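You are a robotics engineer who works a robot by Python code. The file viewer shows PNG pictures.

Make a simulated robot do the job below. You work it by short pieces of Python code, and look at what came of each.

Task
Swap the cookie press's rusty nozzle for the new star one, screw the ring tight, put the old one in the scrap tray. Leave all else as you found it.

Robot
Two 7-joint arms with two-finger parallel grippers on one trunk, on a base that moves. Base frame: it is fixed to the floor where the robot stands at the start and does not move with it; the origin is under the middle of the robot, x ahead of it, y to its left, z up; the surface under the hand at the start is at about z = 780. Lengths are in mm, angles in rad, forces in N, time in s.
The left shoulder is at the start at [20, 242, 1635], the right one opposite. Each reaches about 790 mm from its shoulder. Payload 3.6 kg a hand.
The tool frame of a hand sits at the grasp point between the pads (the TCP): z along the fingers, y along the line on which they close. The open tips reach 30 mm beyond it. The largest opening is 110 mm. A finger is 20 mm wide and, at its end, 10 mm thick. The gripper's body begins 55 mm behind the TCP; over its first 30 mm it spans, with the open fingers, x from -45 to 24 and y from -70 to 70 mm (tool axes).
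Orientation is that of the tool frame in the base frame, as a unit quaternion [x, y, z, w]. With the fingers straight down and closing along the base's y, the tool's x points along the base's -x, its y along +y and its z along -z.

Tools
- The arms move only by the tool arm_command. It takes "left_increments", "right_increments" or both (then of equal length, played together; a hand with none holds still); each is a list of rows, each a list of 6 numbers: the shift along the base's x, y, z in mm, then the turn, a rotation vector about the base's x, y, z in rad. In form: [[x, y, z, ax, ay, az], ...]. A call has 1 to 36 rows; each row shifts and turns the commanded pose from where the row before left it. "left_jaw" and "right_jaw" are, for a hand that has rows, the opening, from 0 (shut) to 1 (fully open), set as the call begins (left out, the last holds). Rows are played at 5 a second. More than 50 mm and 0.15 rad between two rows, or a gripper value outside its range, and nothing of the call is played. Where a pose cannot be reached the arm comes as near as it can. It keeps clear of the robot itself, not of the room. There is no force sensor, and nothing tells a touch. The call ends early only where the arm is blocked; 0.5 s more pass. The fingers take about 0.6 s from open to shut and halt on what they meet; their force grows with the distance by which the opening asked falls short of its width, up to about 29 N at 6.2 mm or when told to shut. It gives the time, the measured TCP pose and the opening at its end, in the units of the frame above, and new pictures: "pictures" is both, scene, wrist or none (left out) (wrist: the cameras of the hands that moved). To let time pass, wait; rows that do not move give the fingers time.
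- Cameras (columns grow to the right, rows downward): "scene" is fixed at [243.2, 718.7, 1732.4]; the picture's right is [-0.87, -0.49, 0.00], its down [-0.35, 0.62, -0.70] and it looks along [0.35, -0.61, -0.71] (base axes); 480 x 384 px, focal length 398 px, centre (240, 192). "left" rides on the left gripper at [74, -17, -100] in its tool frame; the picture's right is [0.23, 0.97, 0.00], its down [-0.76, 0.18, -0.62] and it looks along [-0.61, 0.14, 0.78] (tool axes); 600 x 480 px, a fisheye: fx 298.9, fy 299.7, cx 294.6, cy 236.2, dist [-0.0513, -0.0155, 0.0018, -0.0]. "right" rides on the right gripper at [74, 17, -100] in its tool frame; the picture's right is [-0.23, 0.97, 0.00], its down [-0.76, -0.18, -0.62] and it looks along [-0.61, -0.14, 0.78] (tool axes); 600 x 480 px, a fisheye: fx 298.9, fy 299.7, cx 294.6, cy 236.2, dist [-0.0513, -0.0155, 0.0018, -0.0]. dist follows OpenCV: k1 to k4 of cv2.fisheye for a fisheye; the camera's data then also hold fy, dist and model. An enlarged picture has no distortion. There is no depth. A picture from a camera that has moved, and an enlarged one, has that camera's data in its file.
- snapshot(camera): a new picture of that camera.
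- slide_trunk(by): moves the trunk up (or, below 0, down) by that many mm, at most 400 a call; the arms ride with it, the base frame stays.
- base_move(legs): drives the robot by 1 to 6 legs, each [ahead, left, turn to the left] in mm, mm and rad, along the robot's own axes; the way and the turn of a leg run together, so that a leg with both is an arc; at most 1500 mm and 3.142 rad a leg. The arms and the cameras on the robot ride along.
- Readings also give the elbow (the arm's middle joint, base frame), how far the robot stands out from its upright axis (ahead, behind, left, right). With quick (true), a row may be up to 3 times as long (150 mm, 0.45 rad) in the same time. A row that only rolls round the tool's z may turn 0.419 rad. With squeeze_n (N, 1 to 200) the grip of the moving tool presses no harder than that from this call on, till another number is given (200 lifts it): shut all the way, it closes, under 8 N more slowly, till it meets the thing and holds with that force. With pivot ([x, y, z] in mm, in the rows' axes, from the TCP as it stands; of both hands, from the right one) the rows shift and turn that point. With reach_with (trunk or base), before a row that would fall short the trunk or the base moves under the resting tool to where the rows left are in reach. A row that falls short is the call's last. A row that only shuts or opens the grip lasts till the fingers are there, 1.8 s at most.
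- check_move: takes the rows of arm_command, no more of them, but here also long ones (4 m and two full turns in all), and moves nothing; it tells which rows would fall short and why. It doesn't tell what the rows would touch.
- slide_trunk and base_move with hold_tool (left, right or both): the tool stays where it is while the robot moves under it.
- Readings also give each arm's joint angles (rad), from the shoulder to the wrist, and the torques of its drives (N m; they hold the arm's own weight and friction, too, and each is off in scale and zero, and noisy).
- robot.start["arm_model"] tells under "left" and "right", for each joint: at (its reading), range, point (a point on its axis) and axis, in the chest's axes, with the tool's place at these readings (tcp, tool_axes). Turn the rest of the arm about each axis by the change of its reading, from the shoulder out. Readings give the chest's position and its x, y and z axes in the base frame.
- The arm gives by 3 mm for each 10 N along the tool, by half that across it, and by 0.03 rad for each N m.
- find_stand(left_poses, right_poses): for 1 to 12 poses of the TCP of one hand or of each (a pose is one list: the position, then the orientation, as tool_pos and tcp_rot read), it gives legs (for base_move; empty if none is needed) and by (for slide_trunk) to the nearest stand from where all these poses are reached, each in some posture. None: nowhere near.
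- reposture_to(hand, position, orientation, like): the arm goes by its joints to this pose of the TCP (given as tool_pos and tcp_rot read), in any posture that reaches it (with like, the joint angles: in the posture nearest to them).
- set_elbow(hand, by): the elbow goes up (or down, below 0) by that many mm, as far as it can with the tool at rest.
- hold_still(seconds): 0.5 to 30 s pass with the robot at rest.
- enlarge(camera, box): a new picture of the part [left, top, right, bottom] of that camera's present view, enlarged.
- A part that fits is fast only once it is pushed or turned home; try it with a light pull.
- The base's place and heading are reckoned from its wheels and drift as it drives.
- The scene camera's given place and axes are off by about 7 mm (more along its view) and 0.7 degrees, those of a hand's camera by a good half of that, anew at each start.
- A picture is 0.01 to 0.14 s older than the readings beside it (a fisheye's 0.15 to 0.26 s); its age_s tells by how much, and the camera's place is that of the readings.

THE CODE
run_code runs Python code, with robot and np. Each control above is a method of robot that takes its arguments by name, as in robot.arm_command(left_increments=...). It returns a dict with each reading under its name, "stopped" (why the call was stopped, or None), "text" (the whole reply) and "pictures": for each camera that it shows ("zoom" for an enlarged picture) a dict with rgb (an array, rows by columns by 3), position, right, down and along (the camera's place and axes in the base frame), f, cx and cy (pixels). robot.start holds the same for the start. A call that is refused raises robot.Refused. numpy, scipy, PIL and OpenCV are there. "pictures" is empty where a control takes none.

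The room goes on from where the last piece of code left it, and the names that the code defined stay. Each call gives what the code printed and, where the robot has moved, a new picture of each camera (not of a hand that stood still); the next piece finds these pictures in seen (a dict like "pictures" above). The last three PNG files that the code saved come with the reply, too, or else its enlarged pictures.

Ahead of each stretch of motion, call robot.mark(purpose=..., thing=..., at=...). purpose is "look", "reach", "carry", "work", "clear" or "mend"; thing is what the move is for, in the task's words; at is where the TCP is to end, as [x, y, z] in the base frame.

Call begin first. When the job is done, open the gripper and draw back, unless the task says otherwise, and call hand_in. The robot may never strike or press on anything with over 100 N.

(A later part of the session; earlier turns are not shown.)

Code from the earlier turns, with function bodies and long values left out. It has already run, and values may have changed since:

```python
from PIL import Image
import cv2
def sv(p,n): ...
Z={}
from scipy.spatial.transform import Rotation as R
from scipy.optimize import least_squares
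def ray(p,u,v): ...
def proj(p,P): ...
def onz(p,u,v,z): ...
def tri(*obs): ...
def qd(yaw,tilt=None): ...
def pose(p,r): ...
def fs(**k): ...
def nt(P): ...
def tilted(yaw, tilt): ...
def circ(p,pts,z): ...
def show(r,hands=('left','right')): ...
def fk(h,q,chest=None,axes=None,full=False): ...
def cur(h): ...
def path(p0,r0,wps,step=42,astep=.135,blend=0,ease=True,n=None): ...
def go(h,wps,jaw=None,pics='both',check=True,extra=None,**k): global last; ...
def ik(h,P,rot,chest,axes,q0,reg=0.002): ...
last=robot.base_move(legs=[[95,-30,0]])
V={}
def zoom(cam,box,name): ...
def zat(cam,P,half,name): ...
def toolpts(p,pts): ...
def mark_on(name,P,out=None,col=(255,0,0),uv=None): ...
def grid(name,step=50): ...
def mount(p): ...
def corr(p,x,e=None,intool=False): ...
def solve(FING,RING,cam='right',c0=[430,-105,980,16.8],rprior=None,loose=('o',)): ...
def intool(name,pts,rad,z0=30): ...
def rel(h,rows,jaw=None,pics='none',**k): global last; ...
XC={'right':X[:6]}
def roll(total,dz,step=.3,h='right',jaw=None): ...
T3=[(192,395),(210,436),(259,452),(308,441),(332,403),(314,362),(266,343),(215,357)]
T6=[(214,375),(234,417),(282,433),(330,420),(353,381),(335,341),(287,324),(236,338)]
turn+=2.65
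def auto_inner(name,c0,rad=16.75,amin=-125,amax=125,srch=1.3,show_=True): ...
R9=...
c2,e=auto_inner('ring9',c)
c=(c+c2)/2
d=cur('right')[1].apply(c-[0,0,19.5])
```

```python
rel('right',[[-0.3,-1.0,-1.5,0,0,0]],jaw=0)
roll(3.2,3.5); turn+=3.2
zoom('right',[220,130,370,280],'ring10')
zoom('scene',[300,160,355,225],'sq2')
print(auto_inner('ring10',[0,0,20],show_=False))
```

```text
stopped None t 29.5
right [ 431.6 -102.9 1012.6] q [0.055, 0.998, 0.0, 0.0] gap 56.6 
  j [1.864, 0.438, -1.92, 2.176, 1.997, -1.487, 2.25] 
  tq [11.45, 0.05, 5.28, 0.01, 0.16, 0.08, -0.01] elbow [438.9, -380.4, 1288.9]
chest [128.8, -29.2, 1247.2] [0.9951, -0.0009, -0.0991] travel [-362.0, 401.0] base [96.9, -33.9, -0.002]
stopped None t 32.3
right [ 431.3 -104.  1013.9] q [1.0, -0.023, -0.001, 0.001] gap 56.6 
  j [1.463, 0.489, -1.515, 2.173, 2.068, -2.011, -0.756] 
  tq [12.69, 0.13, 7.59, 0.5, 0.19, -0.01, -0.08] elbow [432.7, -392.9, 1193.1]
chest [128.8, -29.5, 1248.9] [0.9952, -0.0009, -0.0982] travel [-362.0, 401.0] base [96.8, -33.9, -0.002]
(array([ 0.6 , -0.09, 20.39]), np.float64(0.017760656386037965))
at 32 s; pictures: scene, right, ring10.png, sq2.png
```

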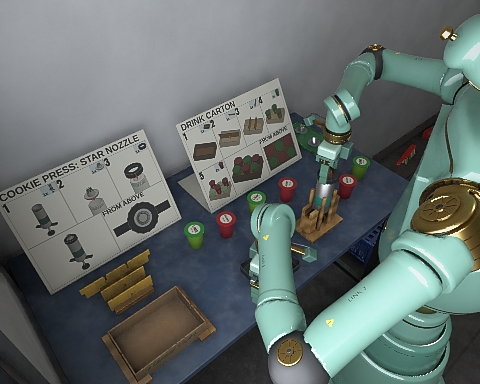

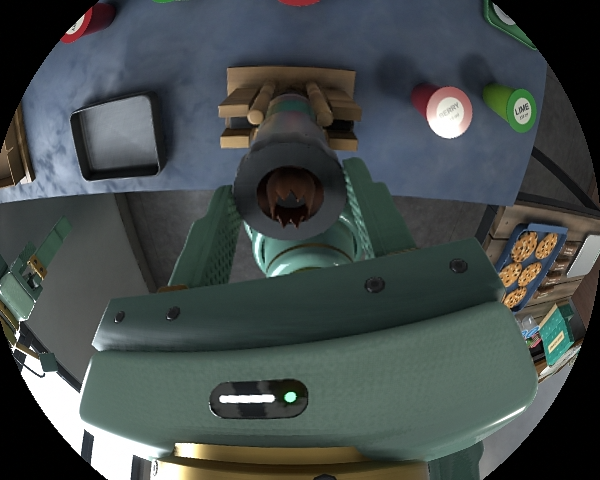

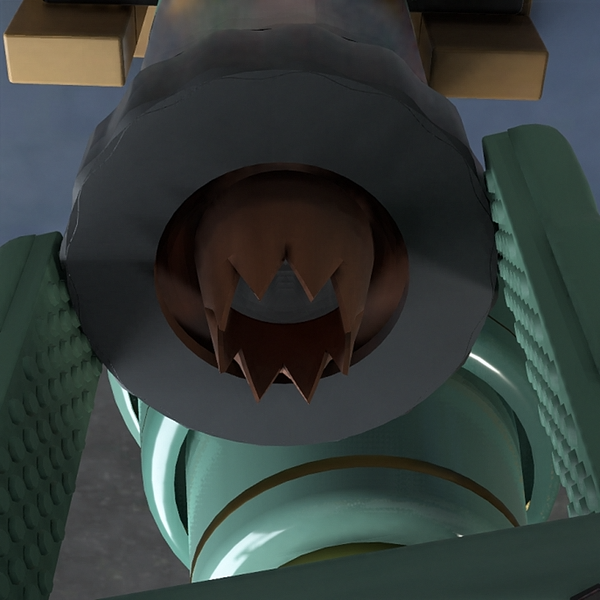

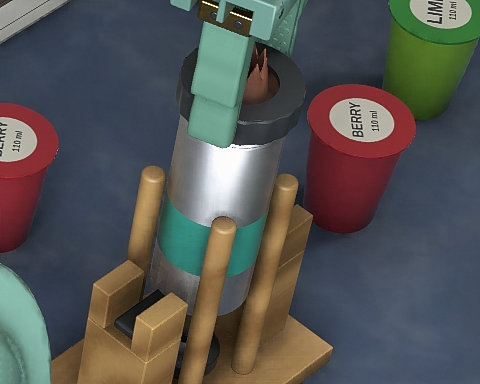

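```python
roll(2.1,4.0); turn+=2.1
zoom('right',[220,130,370,280],'ring11')
zoom('scene',[300,160,355,225],'sq3')
print(auto_inner('ring11',[0.6,0,20.4],show_=False),turn)
```

```text
stopped None t 34.4
right [ 430.6 -103.3 1017. ] q [0.519, 0.855, 0.002, 0.002] gap 56.6 
  j [1.173, 0.436, -1.213, 2.182, 2.229, -2.485, -2.613] 
  tq [12.64, -0.59, 6.75, 2.48, 0.26, 0.19, -0.1] elbow [409.7, -376.8, 1117.2]
chest [128.7, -29.6, 1249.3] [0.9952, -0.001, -0.0979] travel [-362.0, 401.0] base [96.8, -33.9, -0.002]
(array([ 0.63, -0.08, 20.34]), np.float64(0.018803461590092496)) 11.089999999999998
at 34 s; pictures: scene, right, ring11.png, sq3.png
```

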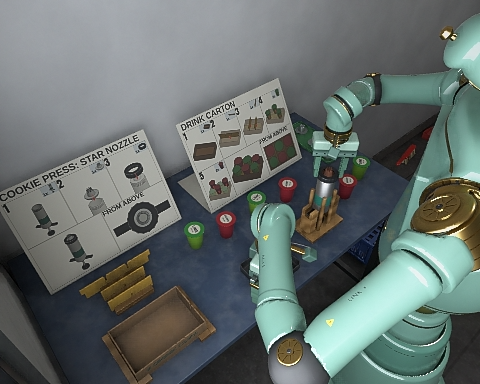

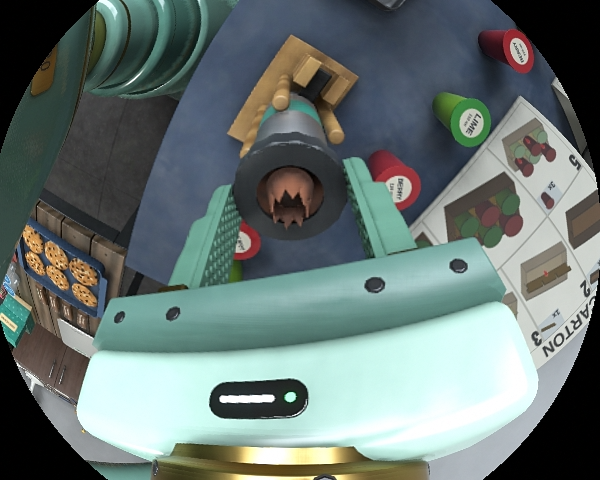

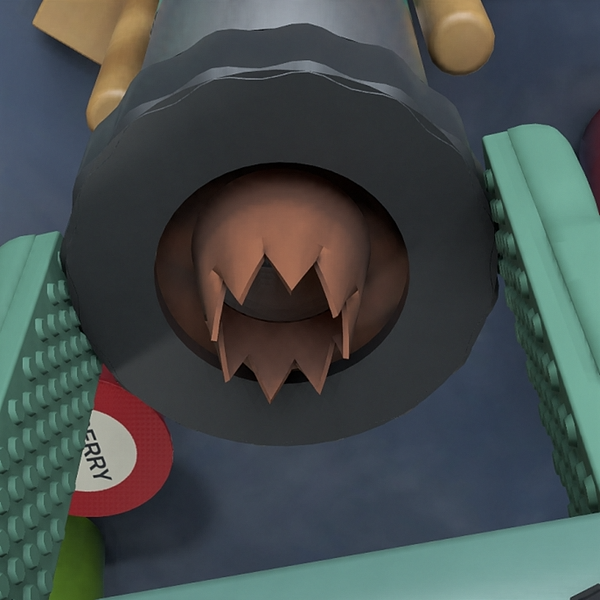

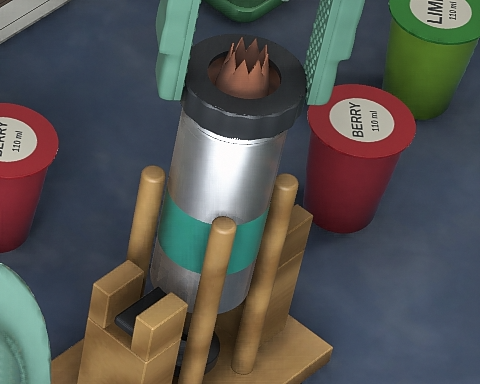

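```python
rel('right',[[0,0,-2.5,0,0,0]])
rel('right',[[0]*6],jaw=0.68)
roll(-5.0,0,step=.4)
zoom('right',[220,130,370,280],'ring12')
c,e=auto_inner('ring12',[0.3,-.5,21],srch=2.5);print(c,e)
```

```text
stopped None t 35.0
right [ 431.  -103.9 1014.2] q [0.52, 0.854, 0.003, 0.002] gap 56.6 
  j [1.166, 0.436, -1.213, 2.182, 2.22, -2.485, -2.613] 
  tq [12.14, -1.23, 6.23, 2.06, 0.63, 0.38, -0.02] elbow [407.9, -379.6, 1110.9]
chest [128.7, -29.6, 1249.3] [0.9952, -0.0009, -0.098] travel [-362.0, 401.0] base [96.9, -33.9, -0.002]
stopped None t 35.5
right [ 430.8 -104.1 1014.7] q [0.52, 0.854, -0.002, 0.0] gap 74.8 
  j [1.173, 0.435, -1.218, 2.176, 2.232, -2.484, -2.613] 
  tq [12.24, -0.53, 6.42, 1.48, 0.11, 0.14, -0.1] elbow [411.3, -379.7, 1116.5]
chest [128.4, -29.5, 1249.3] [0.9952, -0.001, -0.0977] travel [-362.0, 401.0] base [96.8, -33.9, -0.002]
stopped None t 38.8
right [ 430.5 -105.  1015.4] q [-0.094, 0.996, 0.0, -0.001] gap 74.8 
  j [1.847, 0.445, -1.897, 2.175, 2.009, -1.515, 1.958] 
  tq [13.12, -0.07, 6.82, -0.87, 0.11, -0.03, -0.07] elbow [439.3, -381.6, 1288.7]
chest [128.4, -29.8, 1249.1] [0.9952, -0.0009, -0.0977] travel [-362.0, 401.0] base [96.9, -33.9, -0.002]
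[ 0.3   0.51 20.99] 0.04058090887055599
at 39 s; pictures: scene, right, ring12.png, ring12m.png
```

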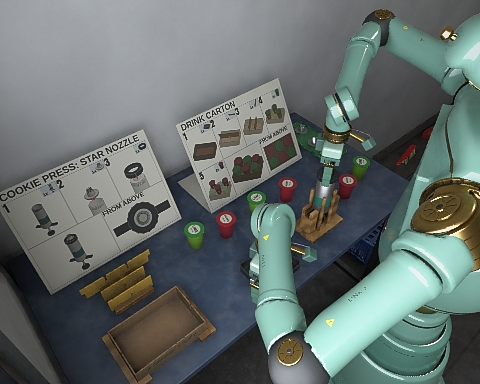

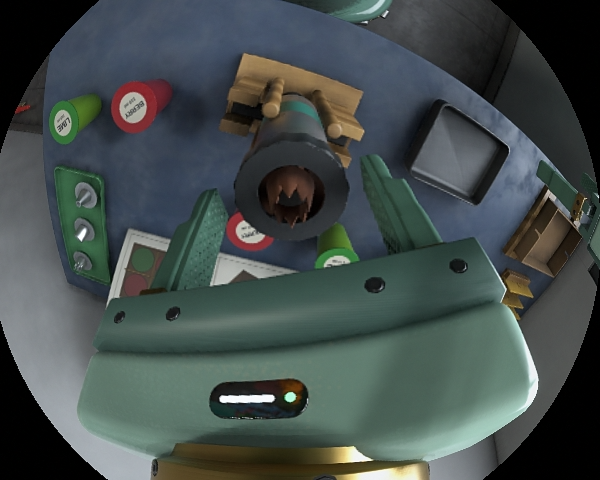

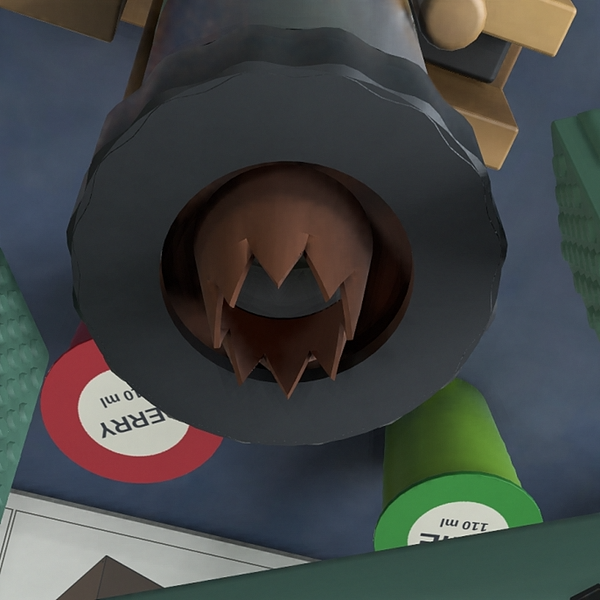

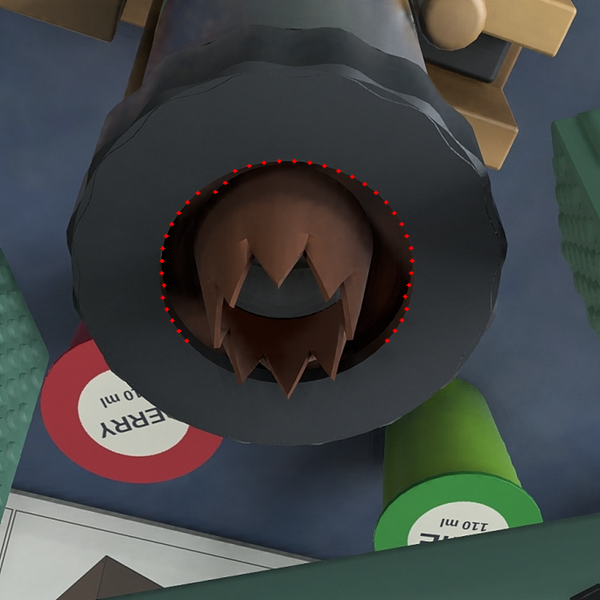

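```python
rel('right',[[0,0.3,-1.0,0,0,0]],jaw=0)
roll(2.3,5.0); turn+=2.3
zoom('right',[220,130,370,280],'ring13')
zoom('scene',[300,160,355,225],'sq4')
print(auto_inner('ring13',[0.6,0,20.4],show_=False),turn)
```

```text
stopped None t 39.5
right [ 430.6 -103.8 1015.7] q [-0.094, 0.996, 0.001, -0.003] gap 57.0 
  j [1.843, 0.449, -1.883, 2.175, 2.018, -1.529, 1.958] 
  tq [12.1, 0.33, 6.05, -0.85, -0.02, 0.14, -0.03] elbow [437.9, -382.9, 1286.3]
chest [128.9, -29.0, 1246.7] [0.995, -0.001, -0.0996] travel [-362.0, 401.0] base [96.8, -34.0, -0.002]
stopped None t 41.7
right [ 430.8 -102.7 1018.8] q [0.948, -0.318, 0.001, 0.001] gap 57.0 
  j [1.562, 0.49, -1.595, 2.18, 2.059, -1.902, -0.192] 
  tq [13.0, -0.55, 6.92, 0.75, 0.32, 0.26, -0.03] elbow [434.3, -389.9, 1216.8]
chest [128.4, -29.7, 1247.7] [0.9951, -0.0009, -0.0988] travel [-362.0, 401.0] base [96.9, -33.9, -0.002]
(array([ 0.04, -0.08, 21.03]), np.float64(0.003321123907880974)) 13.389999999999997
at 42 s; pictures: scene, right, ring13.png, sq4.png
```

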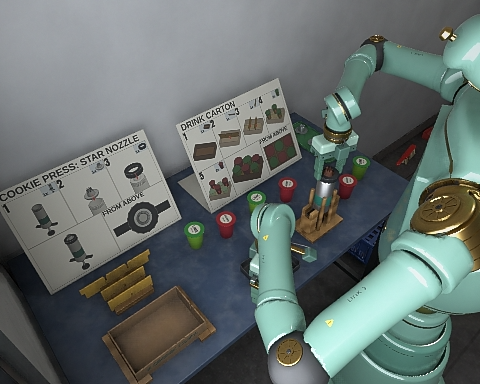

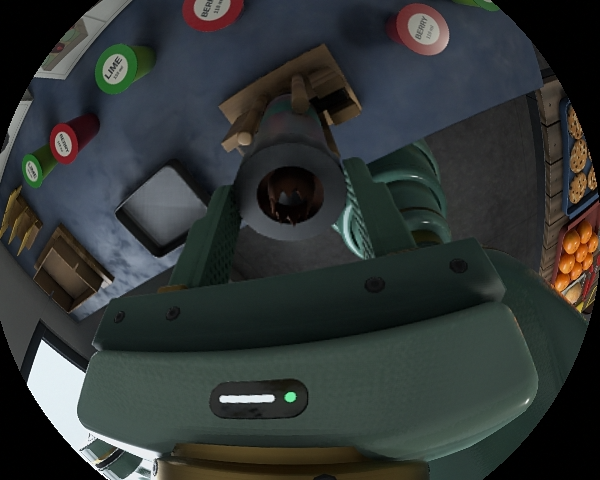

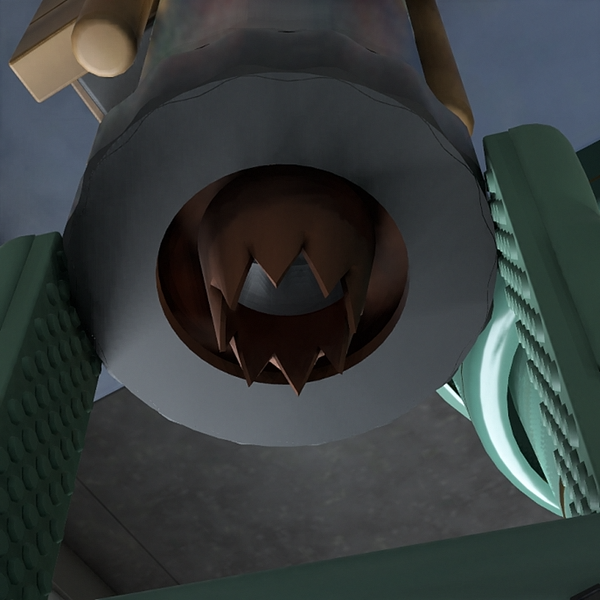

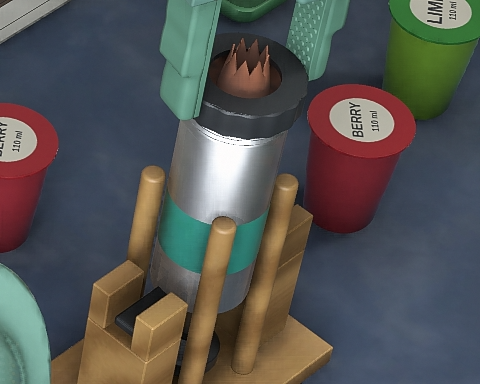

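```python
roll(2.6,4.0); turn+=2.6
zoom('right',[220,130,370,280],'ring14')
zoom('scene',[300,160,355,225],'sq5')
print(auto_inner('ring14',[0.,0,21],show_=False),turn)
```

```text
stopped None t 44.1
right [ 432.2 -103.1 1022.2] q [0.561, 0.828, 0.002, 0.002] gap 57.0 
  j [1.194, 0.436, -1.215, 2.183, 2.253, -2.484, -2.505] 
  tq [12.92, -0.01, 7.15, 1.81, 0.07, -0.03, -0.1] elbow [413.0, -379.5, 1121.6]
chest [128.6, -28.1, 1247.7] [0.9952, -0.0009, -0.0983] travel [-362.0, 401.0] base [96.9, -33.9, -0.002]
(array([ 0.02, -0.08, 20.95]), np.float64(0.021604444724706795)) 15.989999999999997
at 44 s; pictures: scene, right, ring14.png, sq5.png
```

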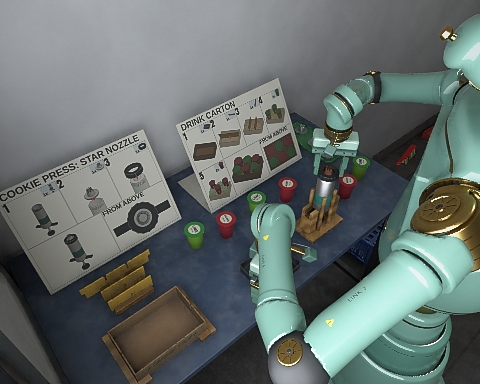

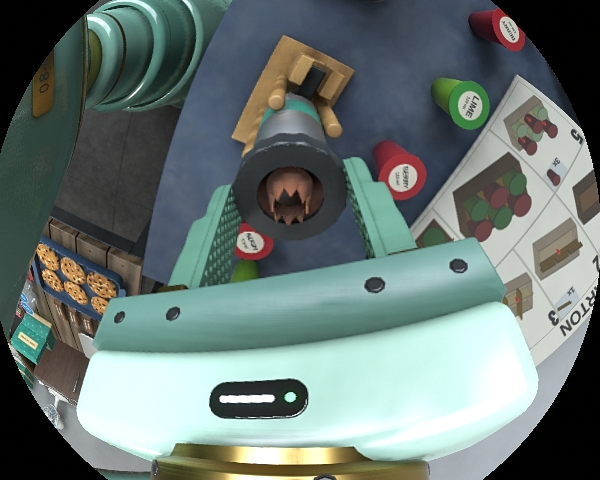

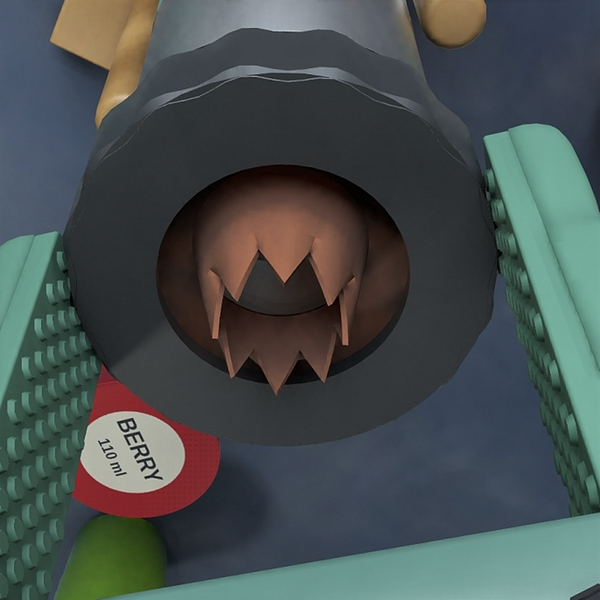

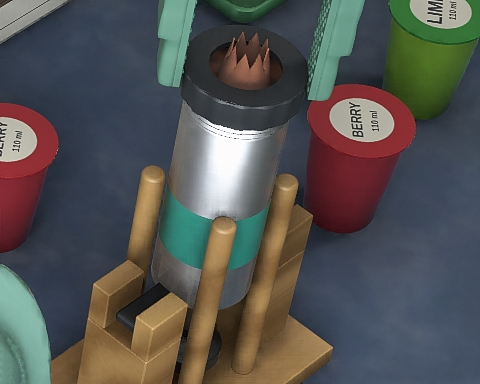

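```python
TT={'ring3':(T3,0),'ring6':(T6,3.14),
'ring7':([(219,353),(221,397),(262,423),(312,423),(349,392),(347,349),(307,321),(254,322)],5.79),
'ring9':([(209,338),(210,380),(248,409),(298,410),(334,381),(336,338),(298,309),(246,307)],5.79),
'ring10':([(221,330),(223,372),(259,401),(308,403),(346,375),(347,332),(311,301),(260,300)],8.99),
'ring11':([(215,341),(226,382),(270,403),(319,393),(348,358),(336,316),(291,293),(241,304)],11.09),
'ring12':([(217,347),(242,384),(289,398),(334,379),(350,339),(327,301),(278,288),(232,308)],11.09),
'ring13':([(223,350),(250,386),(298,396),(341,373),(352,332),(325,296),(275,286),(232,309)],13.39),
'ring14':([(216,339),(232,378),(277,394),(324,382),(347,345),(330,304),(284,284),(236,301)],15.99)}
c0={'ring3':[-.3,-2.5,17.2],'ring6':[-.5,0,19.4],'ring7':[-.5,0,19.4],'ring9':[.3,-1.1,21.2],'ring10':[.6,0,20.4],'ring11':[.6,0,20.4],'ring12':[.3,.5,21],'ring13':[0,0,21],'ring14':[0,0,21]}
for n,(pts,t) in TT.items():
    c,_=auto_inner(n,c0[n],show_=False,srch=.8);p=corr(Z[n],XC['right'],intool=True)
    def f(x):
        P=np.array([onz(p,u,v,x[1]) for u,v in pts]); return np.r_[np.hypot(P[:,0]-c[0],P[:,1]-x[0])-x[2]]
    s=least_squares(f,[0,0,8]); print(n,t,'tips above ring %.2f'%(c[2]-s.x[1]),'dy %.2f r %.2f'%(s.x[0]-c[1],s.x[2]))
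zoom('scene',[312,168,338,194],'sq6')
zoom('scene',[84,178,108,204],'card2')
zoom('scene',[28,198,56,228],'card1')
```

```text
ring3 0 tips above ring 21.04 dy -0.07 r 7.99
ring6 3.14 tips above ring 19.93 dy -0.00 r 8.06
ring7 5.79 tips above ring 18.64 dy 0.04 r 8.08
ring9 5.79 tips above ring 18.32 dy -0.19 r 8.02
ring10 8.99 tips above ring 16.93 dy 0.37 r 7.98
ring11 11.09 tips above ring 16.20 dy -0.07 r 8.06
ring12 11.09 tips above ring 15.28 dy -0.38 r 8.03
ring13 13.39 tips above ring 14.65 dy 0.56 r 8.07
ring14 15.99 tips above ring 14.10 dy -0.19 r 8.05
at 44 s; pictures: sq6.png, card2.png, card1.png
```

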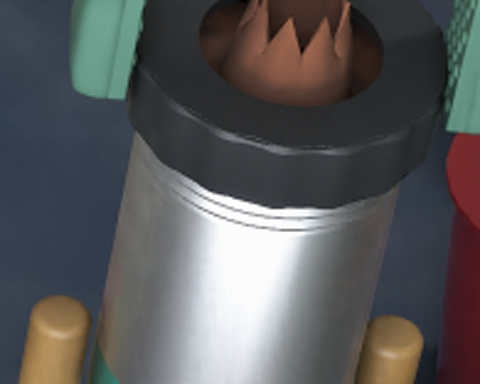

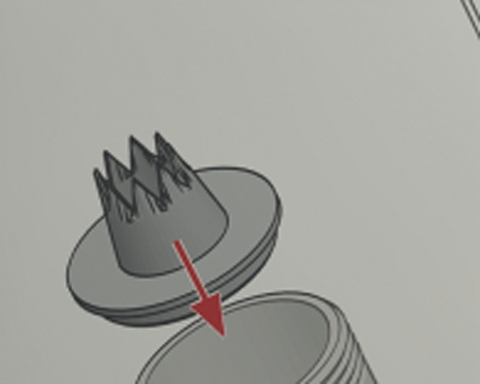

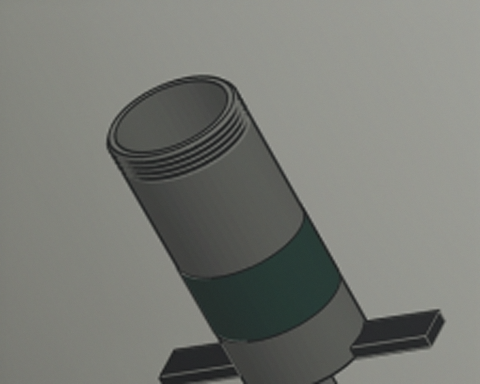

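```python
rel('right',[[0,0,-3,0,0,0],[0,0,-2.5,0,0,0]])
rel('right',[[0]*6],jaw=0.68)
roll(-4.9,0,step=.4)
zoom('right',[220,130,370,280],'ring15')
c,e=auto_inner('ring15',[0.3,0,21],srch=2.);print(c,e)
zoom('scene',[300,160,355,225],'sq7')
```

```text
stopped None t 44.6
right [ 430.6 -102.2 1017.7] q [0.562, 0.827, 0.001, 0.001] gap 57.0 
  j [1.18, 0.435, -1.216, 2.18, 2.236, -2.484, -2.508] 
  tq [11.86, -0.52, 5.73, 1.56, 0.19, 0.1, -0.03] elbow [410.3, -377.5, 1115.8]
chest [128.3, -28.2, 1247.8] [0.9952, -0.001, -0.0981] travel [-362.0, 401.0] base [96.9, -33.9, -0.002]
stopped None t 45.0
right [ 430.1 -102.5 1017.3] q [0.562, 0.827, 0.0, 0.002] gap 75.1 
  j [1.18, 0.435, -1.218, 2.18, 2.234, -2.484, -2.506] 
  tq [11.2, 0.01, 6.4, 1.68, -0.02, 0.13, -0.11] elbow [410.3, -377.5, 1115.8]
chest [128.1, -28.3, 1247.8] [0.9952, -0.001, -0.0979] travel [-362.0, 401.0] base [96.9, -33.9, -0.002]
stopped None t 48.3
right [ 431.3 -103.5 1017.3] q [-0.093, 0.996, 0.001, 0.0] gap 75.1 
  j [1.833, 0.45, -1.883, 2.176, 2.005, -1.531, 1.965] 
  tq [13.49, -0.23, 6.72, -0.25, 0.11, -0.03, -0.01] elbow [437.5, -380.8, 1288.1]
chest [128.1, -29.7, 1249.7] [0.9953, -0.0009, -0.0972] travel [-362.0, 401.0] base [96.9, -33.9, -0.002]
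[ 0.56 -0.53 20.93] 0.04876397642170538
at 48 s; pictures: scene, right, ring15.png, ring15m.png, sq7.png
```

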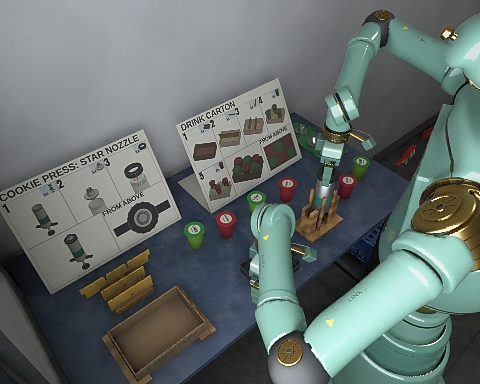

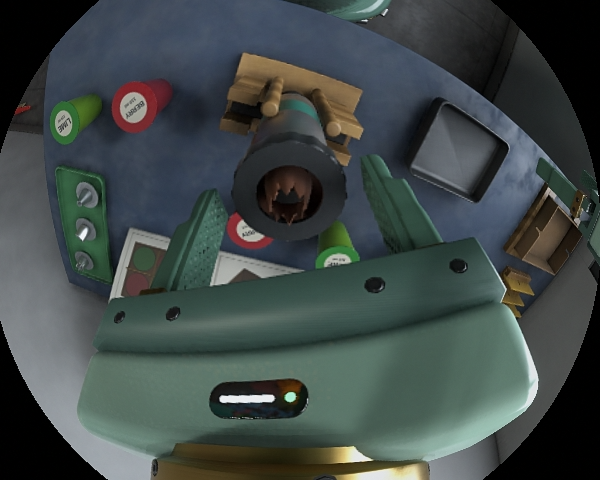

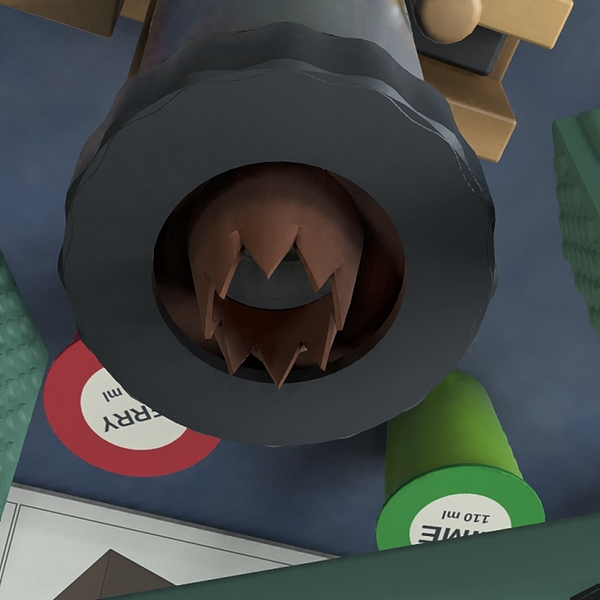

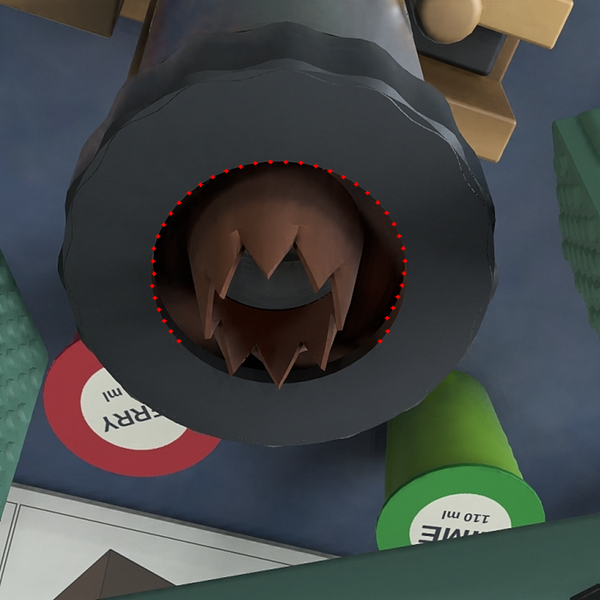

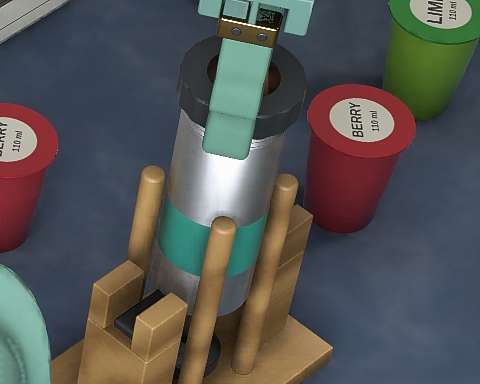

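```python
rel('right',[[-0.4,-0.4,-1.0,0,0,0]],jaw=0)
roll(4.8,6.0); turn+=4.8
zoom('right',[220,130,370,280],'ring16')
zoom('scene',[300,160,355,225],'sq8')
print(auto_inner('ring16',[0.3,0,21],show_=False),turn)
```

```text
stopped None t 49.1
right [ 431.5 -103.4 1017.6] q [-0.093, 0.996, 0.001, 0.0] gap 56.3 
  j [1.833, 0.452, -1.881, 2.178, 2.005, -1.531, 1.965] 
  tq [11.79, -0.14, 5.22, 0.22, 0.28, 0.07, 0.01] elbow [437.1, -384.3, 1287.1]
chest [128.1, -29.5, 1249.8] [0.9953, -0.0009, -0.0972] travel [-362.0, 401.0] base [96.9, -33.9, -0.002]
stopped None t 53.0
right [ 430.5 -102.9 1022.4] q [0.601, 0.799, 0.0, 0.0] gap 56.3 
  j [1.208, 0.435, -1.229, 2.178, 2.244, -2.461, -2.416] 
  tq [12.18, -0.34, 6.37, 0.83, -0.06, 0.05, -0.01] elbow [416.6, -377.0, 1126.2]
chest [127.7, -29.5, 1248.5] [0.9952, -0.001, -0.0979] travel [-362.0, 401.0] base [96.9, -33.9, -0.002]
(array([ 0.29, -0.08, 20.79]), np.float64(0.029959885241574113)) 20.789999999999996
at 53 s; pictures: scene, right, ring16.png, sq8.png
```

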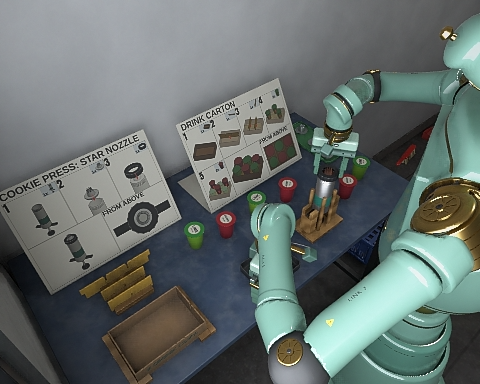

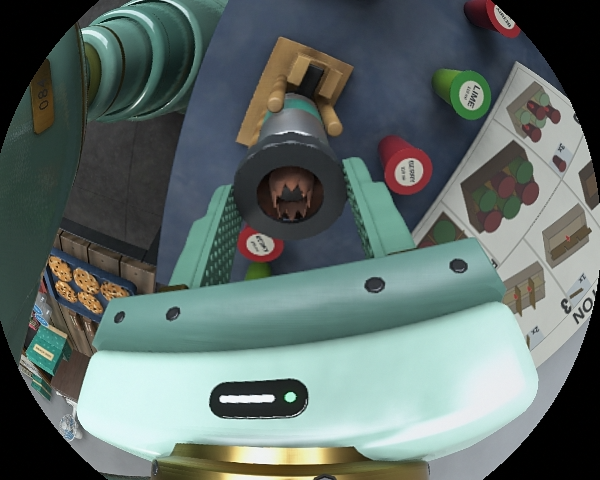

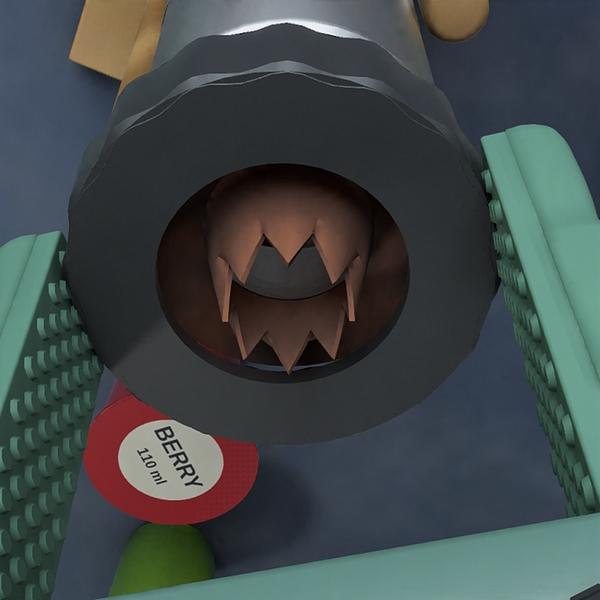

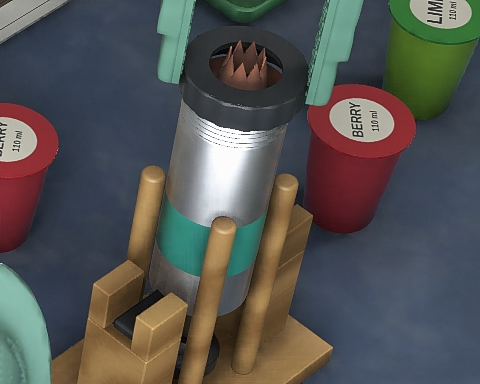

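```python
zoom('right',[220,20,370,170],'w2')
V['r1']['tool']=Z['fa1']['tool'];V['r1']['cam']='right'
Image.fromarray(V['r1']['rgb'][0:100,370:470]).resize((600,600),Image.BICUBIC).save('r1c.png')
zoom('scene',[300,220,330,245],'pl')
```

```text
at 53 s; pictures: w2.png, r1c.png, pl.png
```

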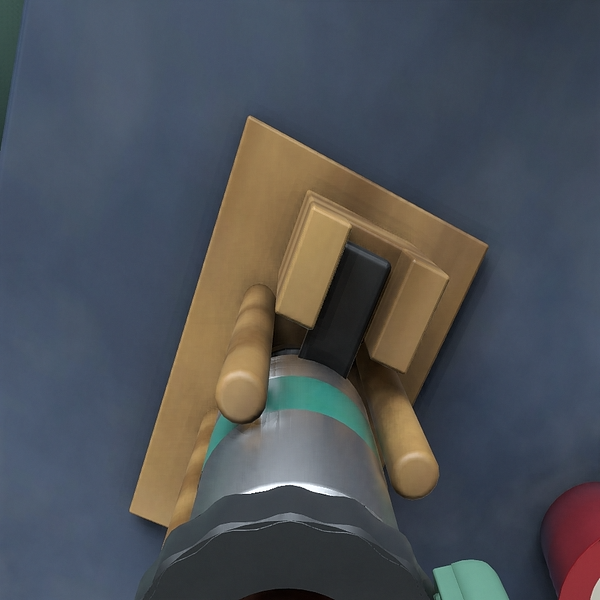

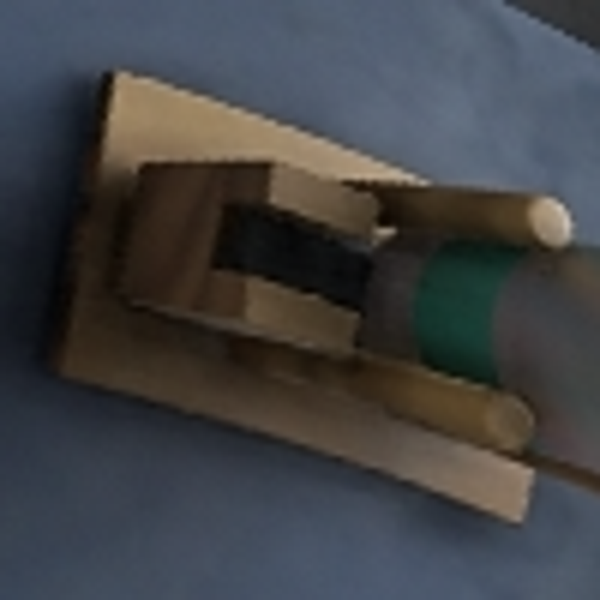

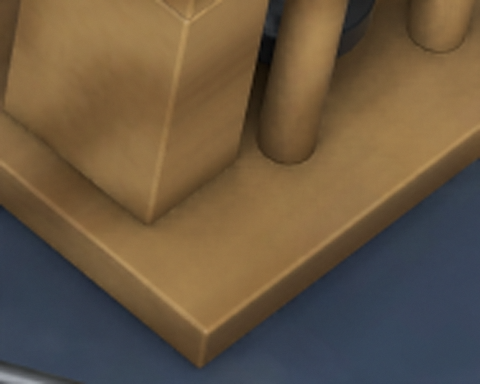

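```python
C=lambda n: corr(Z[n] if isinstance(n,str) else n,XC[(Z[n] if isinstance(n,str) else n)['cam']])
r1=C(V['r1']);f=lambda u,v:(370+(u+.5)/6-.5,(v+.5)/6-.5)
A=tri((C('w2'),131,510),(C('w1'),108,207),(C('w0'),98,259),(r1,*f(113,72)),(C('c'),63,243));print(A)
B=tri((C('w2'),250,117),(C('w1'),459,170),(C('w0'),429,129),(C('c'),277,278));print(B)
D=tri((C('w2'),487,245),(r1,*f(523,522)));print(D)
P=onz(Z['pl'],205,333,782);o,dd=ray(Z['pl'],202,368);s=np.linalg.norm(P[:2]-o[:2])/np.linalg.norm(dd[:2]);print(P,o+s*dd)
print('berry',tri((r1,323,38),(C(dict(robot.start['pictures']['right'],tool=Z['o']['tool'],cam='right')),317,107)))
for n,uv in dict(berry=(323,38),berry2=(420,139),lime=(234,51)).items(): print(n,onz(r1,*uv,853))
for uv in [(256,117),(188,115),(248,242),(281,168),(381,180)]: print(onz(r1,*uv,785))
print('star',onz(r1,213,218,790),circ(C('q'),[(198,275),(220,238),(280,221),(340,240),(375,275),(380,303),(360,338),(320,352),(235,333),(208,308)],790))
```

```text
(array([ 366.36, -152.22,  787.54]), array([1.21, 2.08, 0.47, 1.39, 1.81]))
(array([414.47, -21.94, 793.67]), array([1.01, 0.54, 0.45, 1.47]))
(array([496.89, -52.48, 790.05]), array([1.23, 1.23]))
[413.73 -23.5  782.  ] [412.92 -23.68 771.14]
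berry (array([ 399.02, -262.88,  837.71]), array([1.17, 1.17]))
berry [ 398.53 -265.55  853.  ]
berry2 [ 557.29 -155.45  853.  ]
lime [ 388.43 -374.34  853.  ]
[ 500.09 -383.85  785.  ]
[ 463.29 -487.15  785.  ]
[ 731.47 -470.14  785.  ]
[ 595.13 -368.41  785.  ]
[ 653.17 -205.64  785.  ]
star [ 658.29 -514.3   790.  ] (array([ 663.35, -513.64,   23.89]), np.float64(0.3642272872214214))
at 53 s; pictures: none, as the robot has not moved
```

```python
p,r=cur('right'); PRESS=np.array([430.8,-103.0])
robot.mark(purpose='carry',thing="cookie press's ring",at=[505,-275,815])
go('right',[(p+[0,0,22],r),(p+[0,0,48],r),([480,-220,1050],qd(4.3)),([505,-275,930],qd(3.6)),([505,-275,826],qd(3.6))],pics='none',step=40,blend=.5)
zoom('right',[220,130,370,280],'ring17')
zoom('scene',[285,130,365,210],'sq9')
```

```text
stopped None t 56.6
right [ 503.8 -278.4  824.9] q [0.974, 0.225, -0.001, 0.0] gap 56.3 
  j [0.728, 0.796, -1.07, 1.777, 1.471, -1.772, -2.197] 
  tq [10.85, 3.52, 5.77, 3.59, -0.08, 0.07, -0.07] elbow [301.1, -473.8, 1063.0]
chest [128.3, -29.8, 1247.2] [0.9951, -0.001, -0.0985] travel [-362.0, 401.0] base [96.9, -33.9, -0.002]
at 57 s; pictures: scene, right, ring17.png, sq9.png
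```

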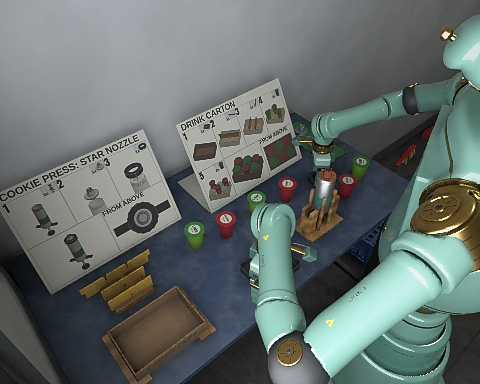

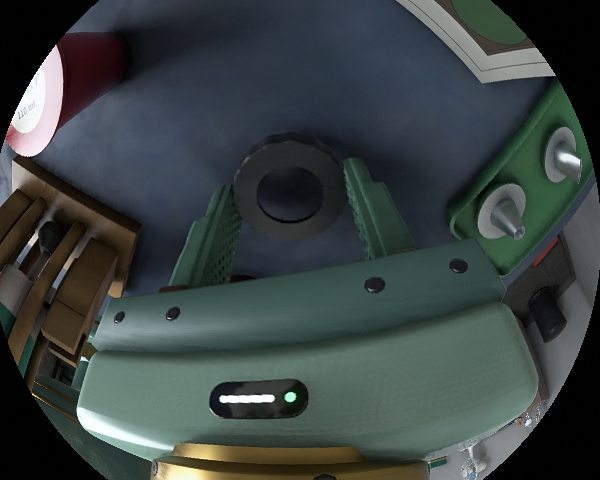

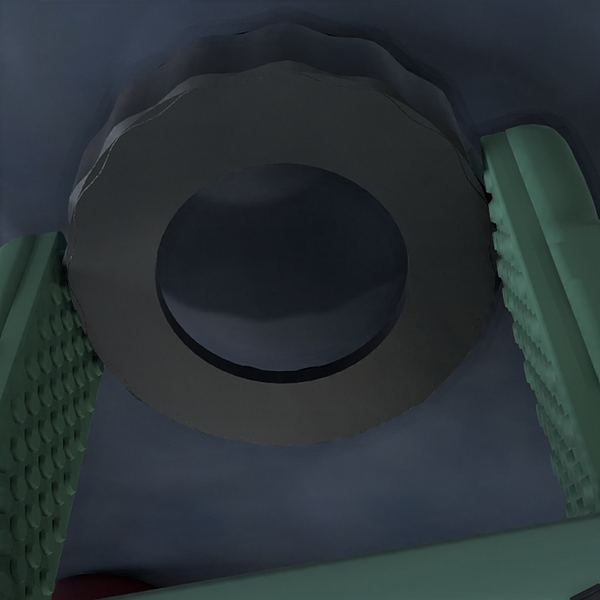

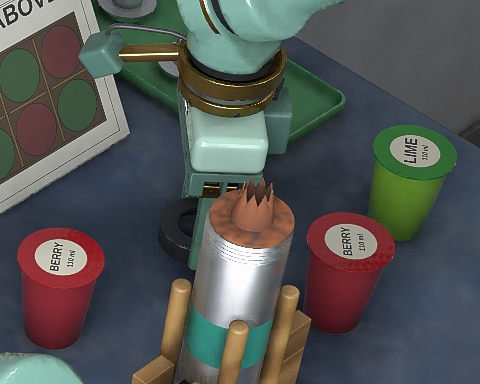

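```python
rel('right',[[0,0,-6,0,0,0],[0,0,-3,0,0,0],[0,0,-1.5,0,0,0]])
zoom('right',[220,130,370,280],'ring18');print(auto_inner('ring18',[0.3,0,20.8],show_=False))
robot.mark(purpose='clear',thing="cookie press's ring",at=[505,-278,900])
rel('right',[[0]*6],jaw=0.66)
zoom('right',[220,130,370,280],'ring19');c,e=auto_inner('ring19',[0.3,0,21],srch=2.);print(c,e)
RINGPOS=cur('right')[0]+cur('right')[1].apply(c);print(RINGPOS)
```

```text
stopped None t 58.2
right [ 505.3 -277.1  815.3] q [0.974, 0.225, -0.001, 0.001] gap 56.3 
  j [0.717, 0.778, -1.073, 1.747, 1.445, -1.747, -2.217] 
  tq [10.6, 3.34, 4.94, 2.39, -0.19, 0.12, -0.1] elbow [298.4, -471.7, 1059.3]
chest [128.0, -29.8, 1247.3] [0.9952, -0.001, -0.0982] travel [-362.0, 401.0] base [96.9, -33.9, -0.002]
(array([ 0.3 , -0.13, 20.93]), np.float64(0.03966876221001847))
stopped None t 58.8
right [ 505.6 -276.9  814.9] q [0.974, 0.225, -0.001, 0.001] gap 72.4 
  j [0.717, 0.777, -1.075, 1.745, 1.443, -1.749, -2.217] 
  tq [10.08, 4.26, 5.91, 3.57, 0.0, 0.13, -0.08] elbow [297.6, -471.1, 1060.1]
chest [128.2, -29.8, 1247.2] [0.9951, -0.0009, -0.0984] travel [-362.0, 401.0] base [96.9, -33.9, -0.002]
[-0.17 -0.36 20.51] 0.05459947106028018
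[ 505.26 -276.7   794.39]
at 59 s; pictures: scene, right, ring18.png, ring19.png, ring19m.png
```

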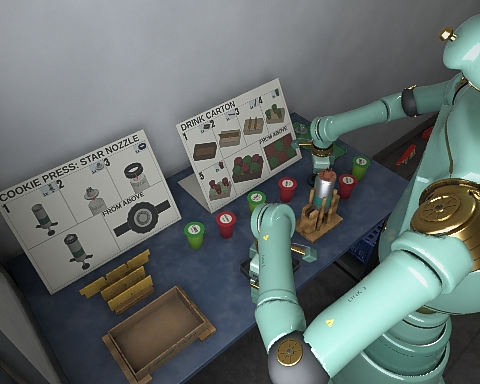

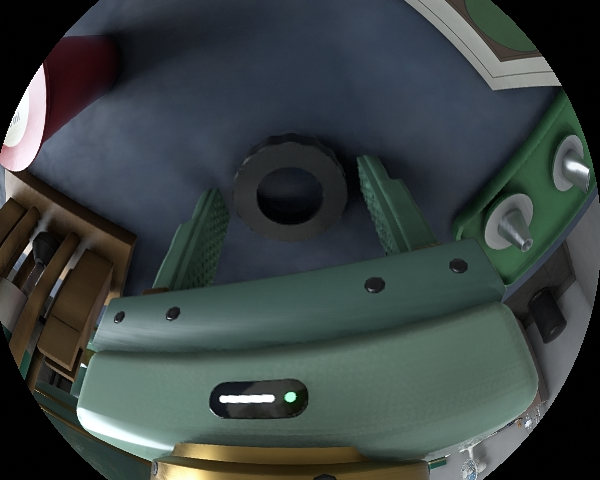

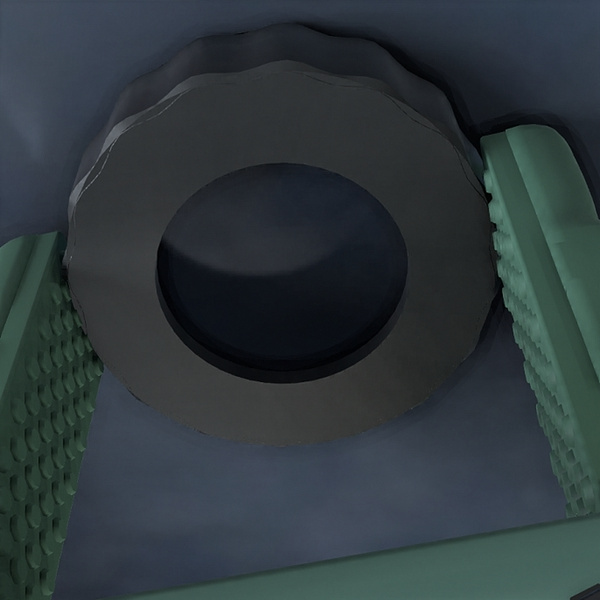

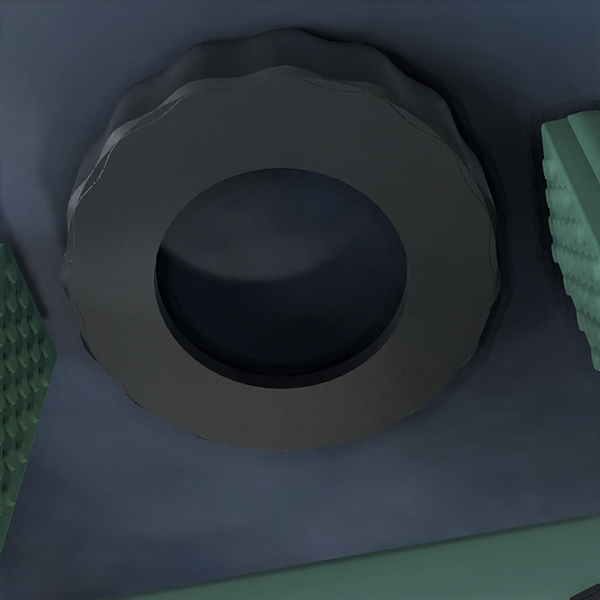

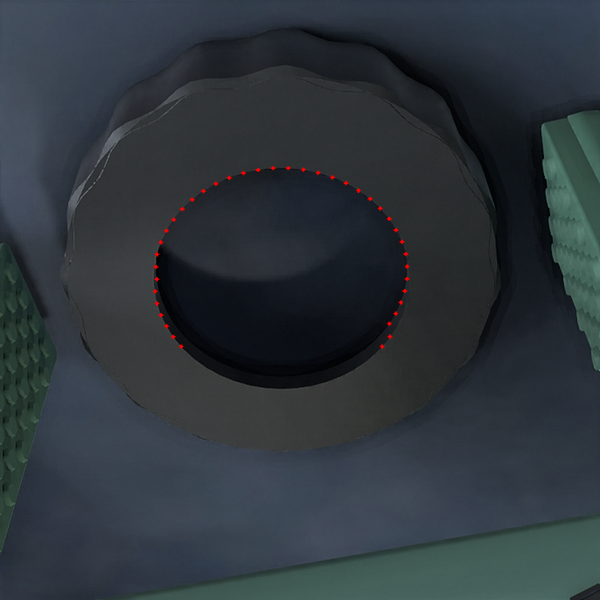

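```python
def tl(hd,tilt,spin): return R.from_euler('z',hd)*R.from_euler('y',-tilt)*R.from_euler('z',spin)*R.from_quat([0,1,0,0])
def go2(lw,rw,lj=None,rj=None,dry=False,**k):
    global last
    n=max(len(path(*cur('left'),lw,**k)),len(path(*cur('right'),rw,**k)))
    a=dict(left_increments=path(*cur('left'),lw,n=n,**k),right_increments=path(*cur('right'),rw,n=n,**k))
    t=robot.check_move(**a)['text'];print(n,t)
    if 'every row is in reach' not in t or 'short' in t or dry: return
    if lj is not None:a['left_jaw']=lj
    if rj is not None:a['right_jaw']=rj
    last=robot.arm_command(**a);show(last)
    for l in last['text'].split('\n'):
        if any(w in l for w in ('reach','block','short','stop','back')): print('!!',l)
zoom('left',[160,150,220,210],'la1');zoom('left',[380,195,440,255],'lb1')
RS=tl(-.35,.25,np.pi)
p,r=cur('right')
robot.mark(purpose='reach',thing='rusty nozzle and new star nozzle',at=[431,-103,1020])
go2([([440,150,1050],qd(0)),([431,-103,1066],qd(0))],
    [(p+[0,0,35],r),([505,-300,885],qd(3.5)),([545,-440,890],tl(-.15,.1,np.pi)),([642,-507,868],RS)],lj=0.5,rj=0.66,blend=.5)
```

```text
11 every row is in reach
stopped None t 61.5
left [ 432.  -104.1 1063.7] q [-0.001, 1.0, 0.003, -0.001] gap 55.0 
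  j [1.564, -0.007, -1.447, 1.777, 2.227, -2.128, 2.505] 
  tq [18.54, -0.71, 9.29, 1.71, 0.06, 0.13, 0.08] elbow [461.6, 180.3, 1216.1]
right [ 640.7 -505.4  868. ] q [0.978, -0.17, 0.122, 0.019] gap 72.4 
  j [0.867, 0.883, -0.841, 1.159, 1.408, -1.435, -2.231] 
  tq [13.61, 6.41, 6.04, 2.25, -0.1, 0.11, -0.04] elbow [310.5, -500.9, 1103.4]
chest [130.7, -29.9, 1247.3] [0.9951, -0.0009, -0.0992] travel [-362.0, 401.0] base [96.8, -33.9, -0.002]
at 61 s; pictures: scene, right, left, la1.png, lb1.png
```

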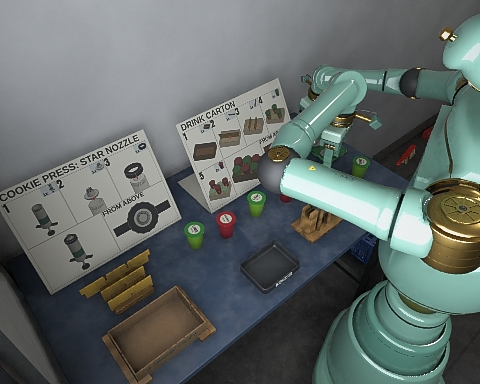

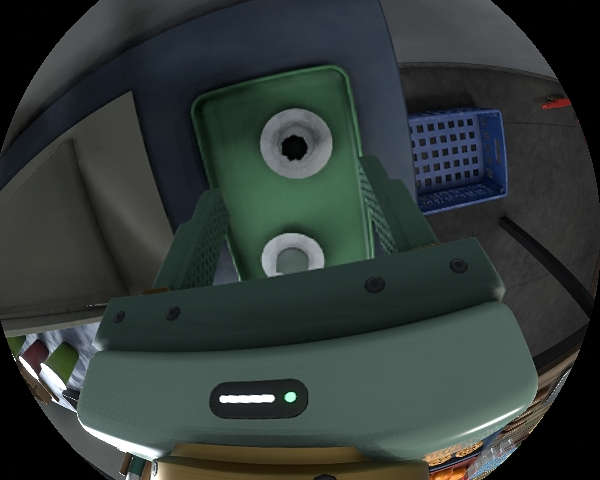

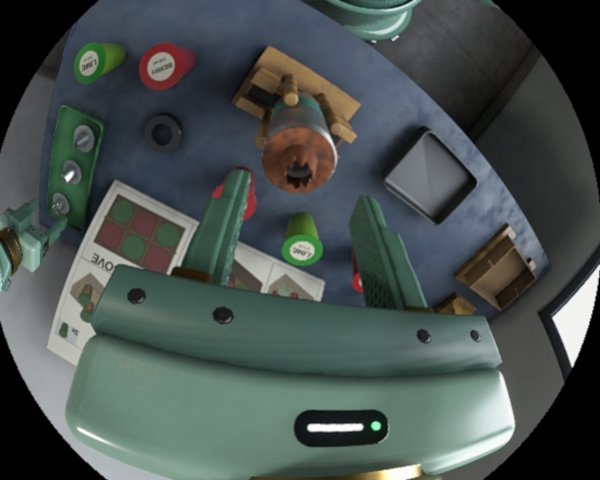

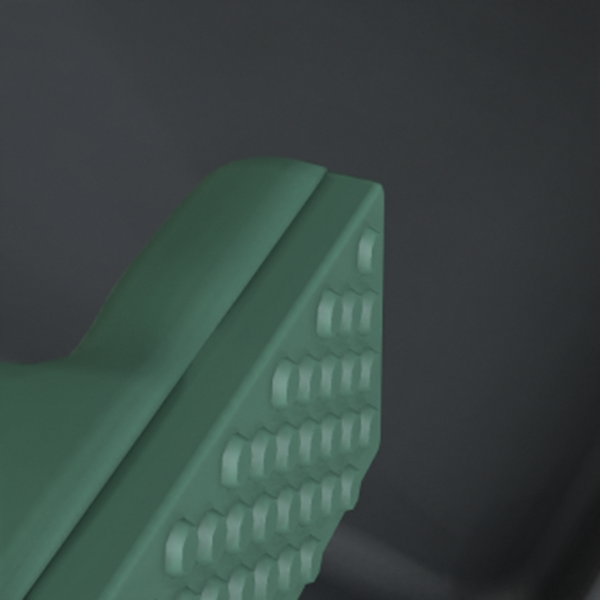

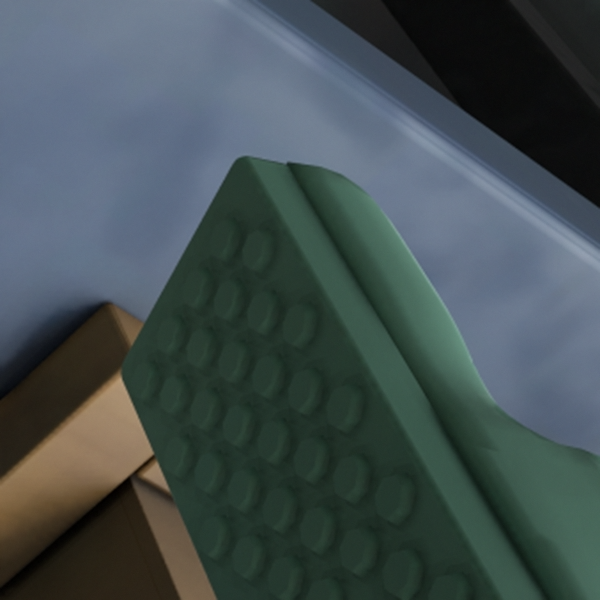

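```python
zoom('left',[215,155,275,215],'la2');zoom('left',[335,182,395,242],'lb2')
zoom('left',[250,110,350,210],'old1')
```

```text
at 61 s; pictures: la2.png, lb2.png, old1.png
```

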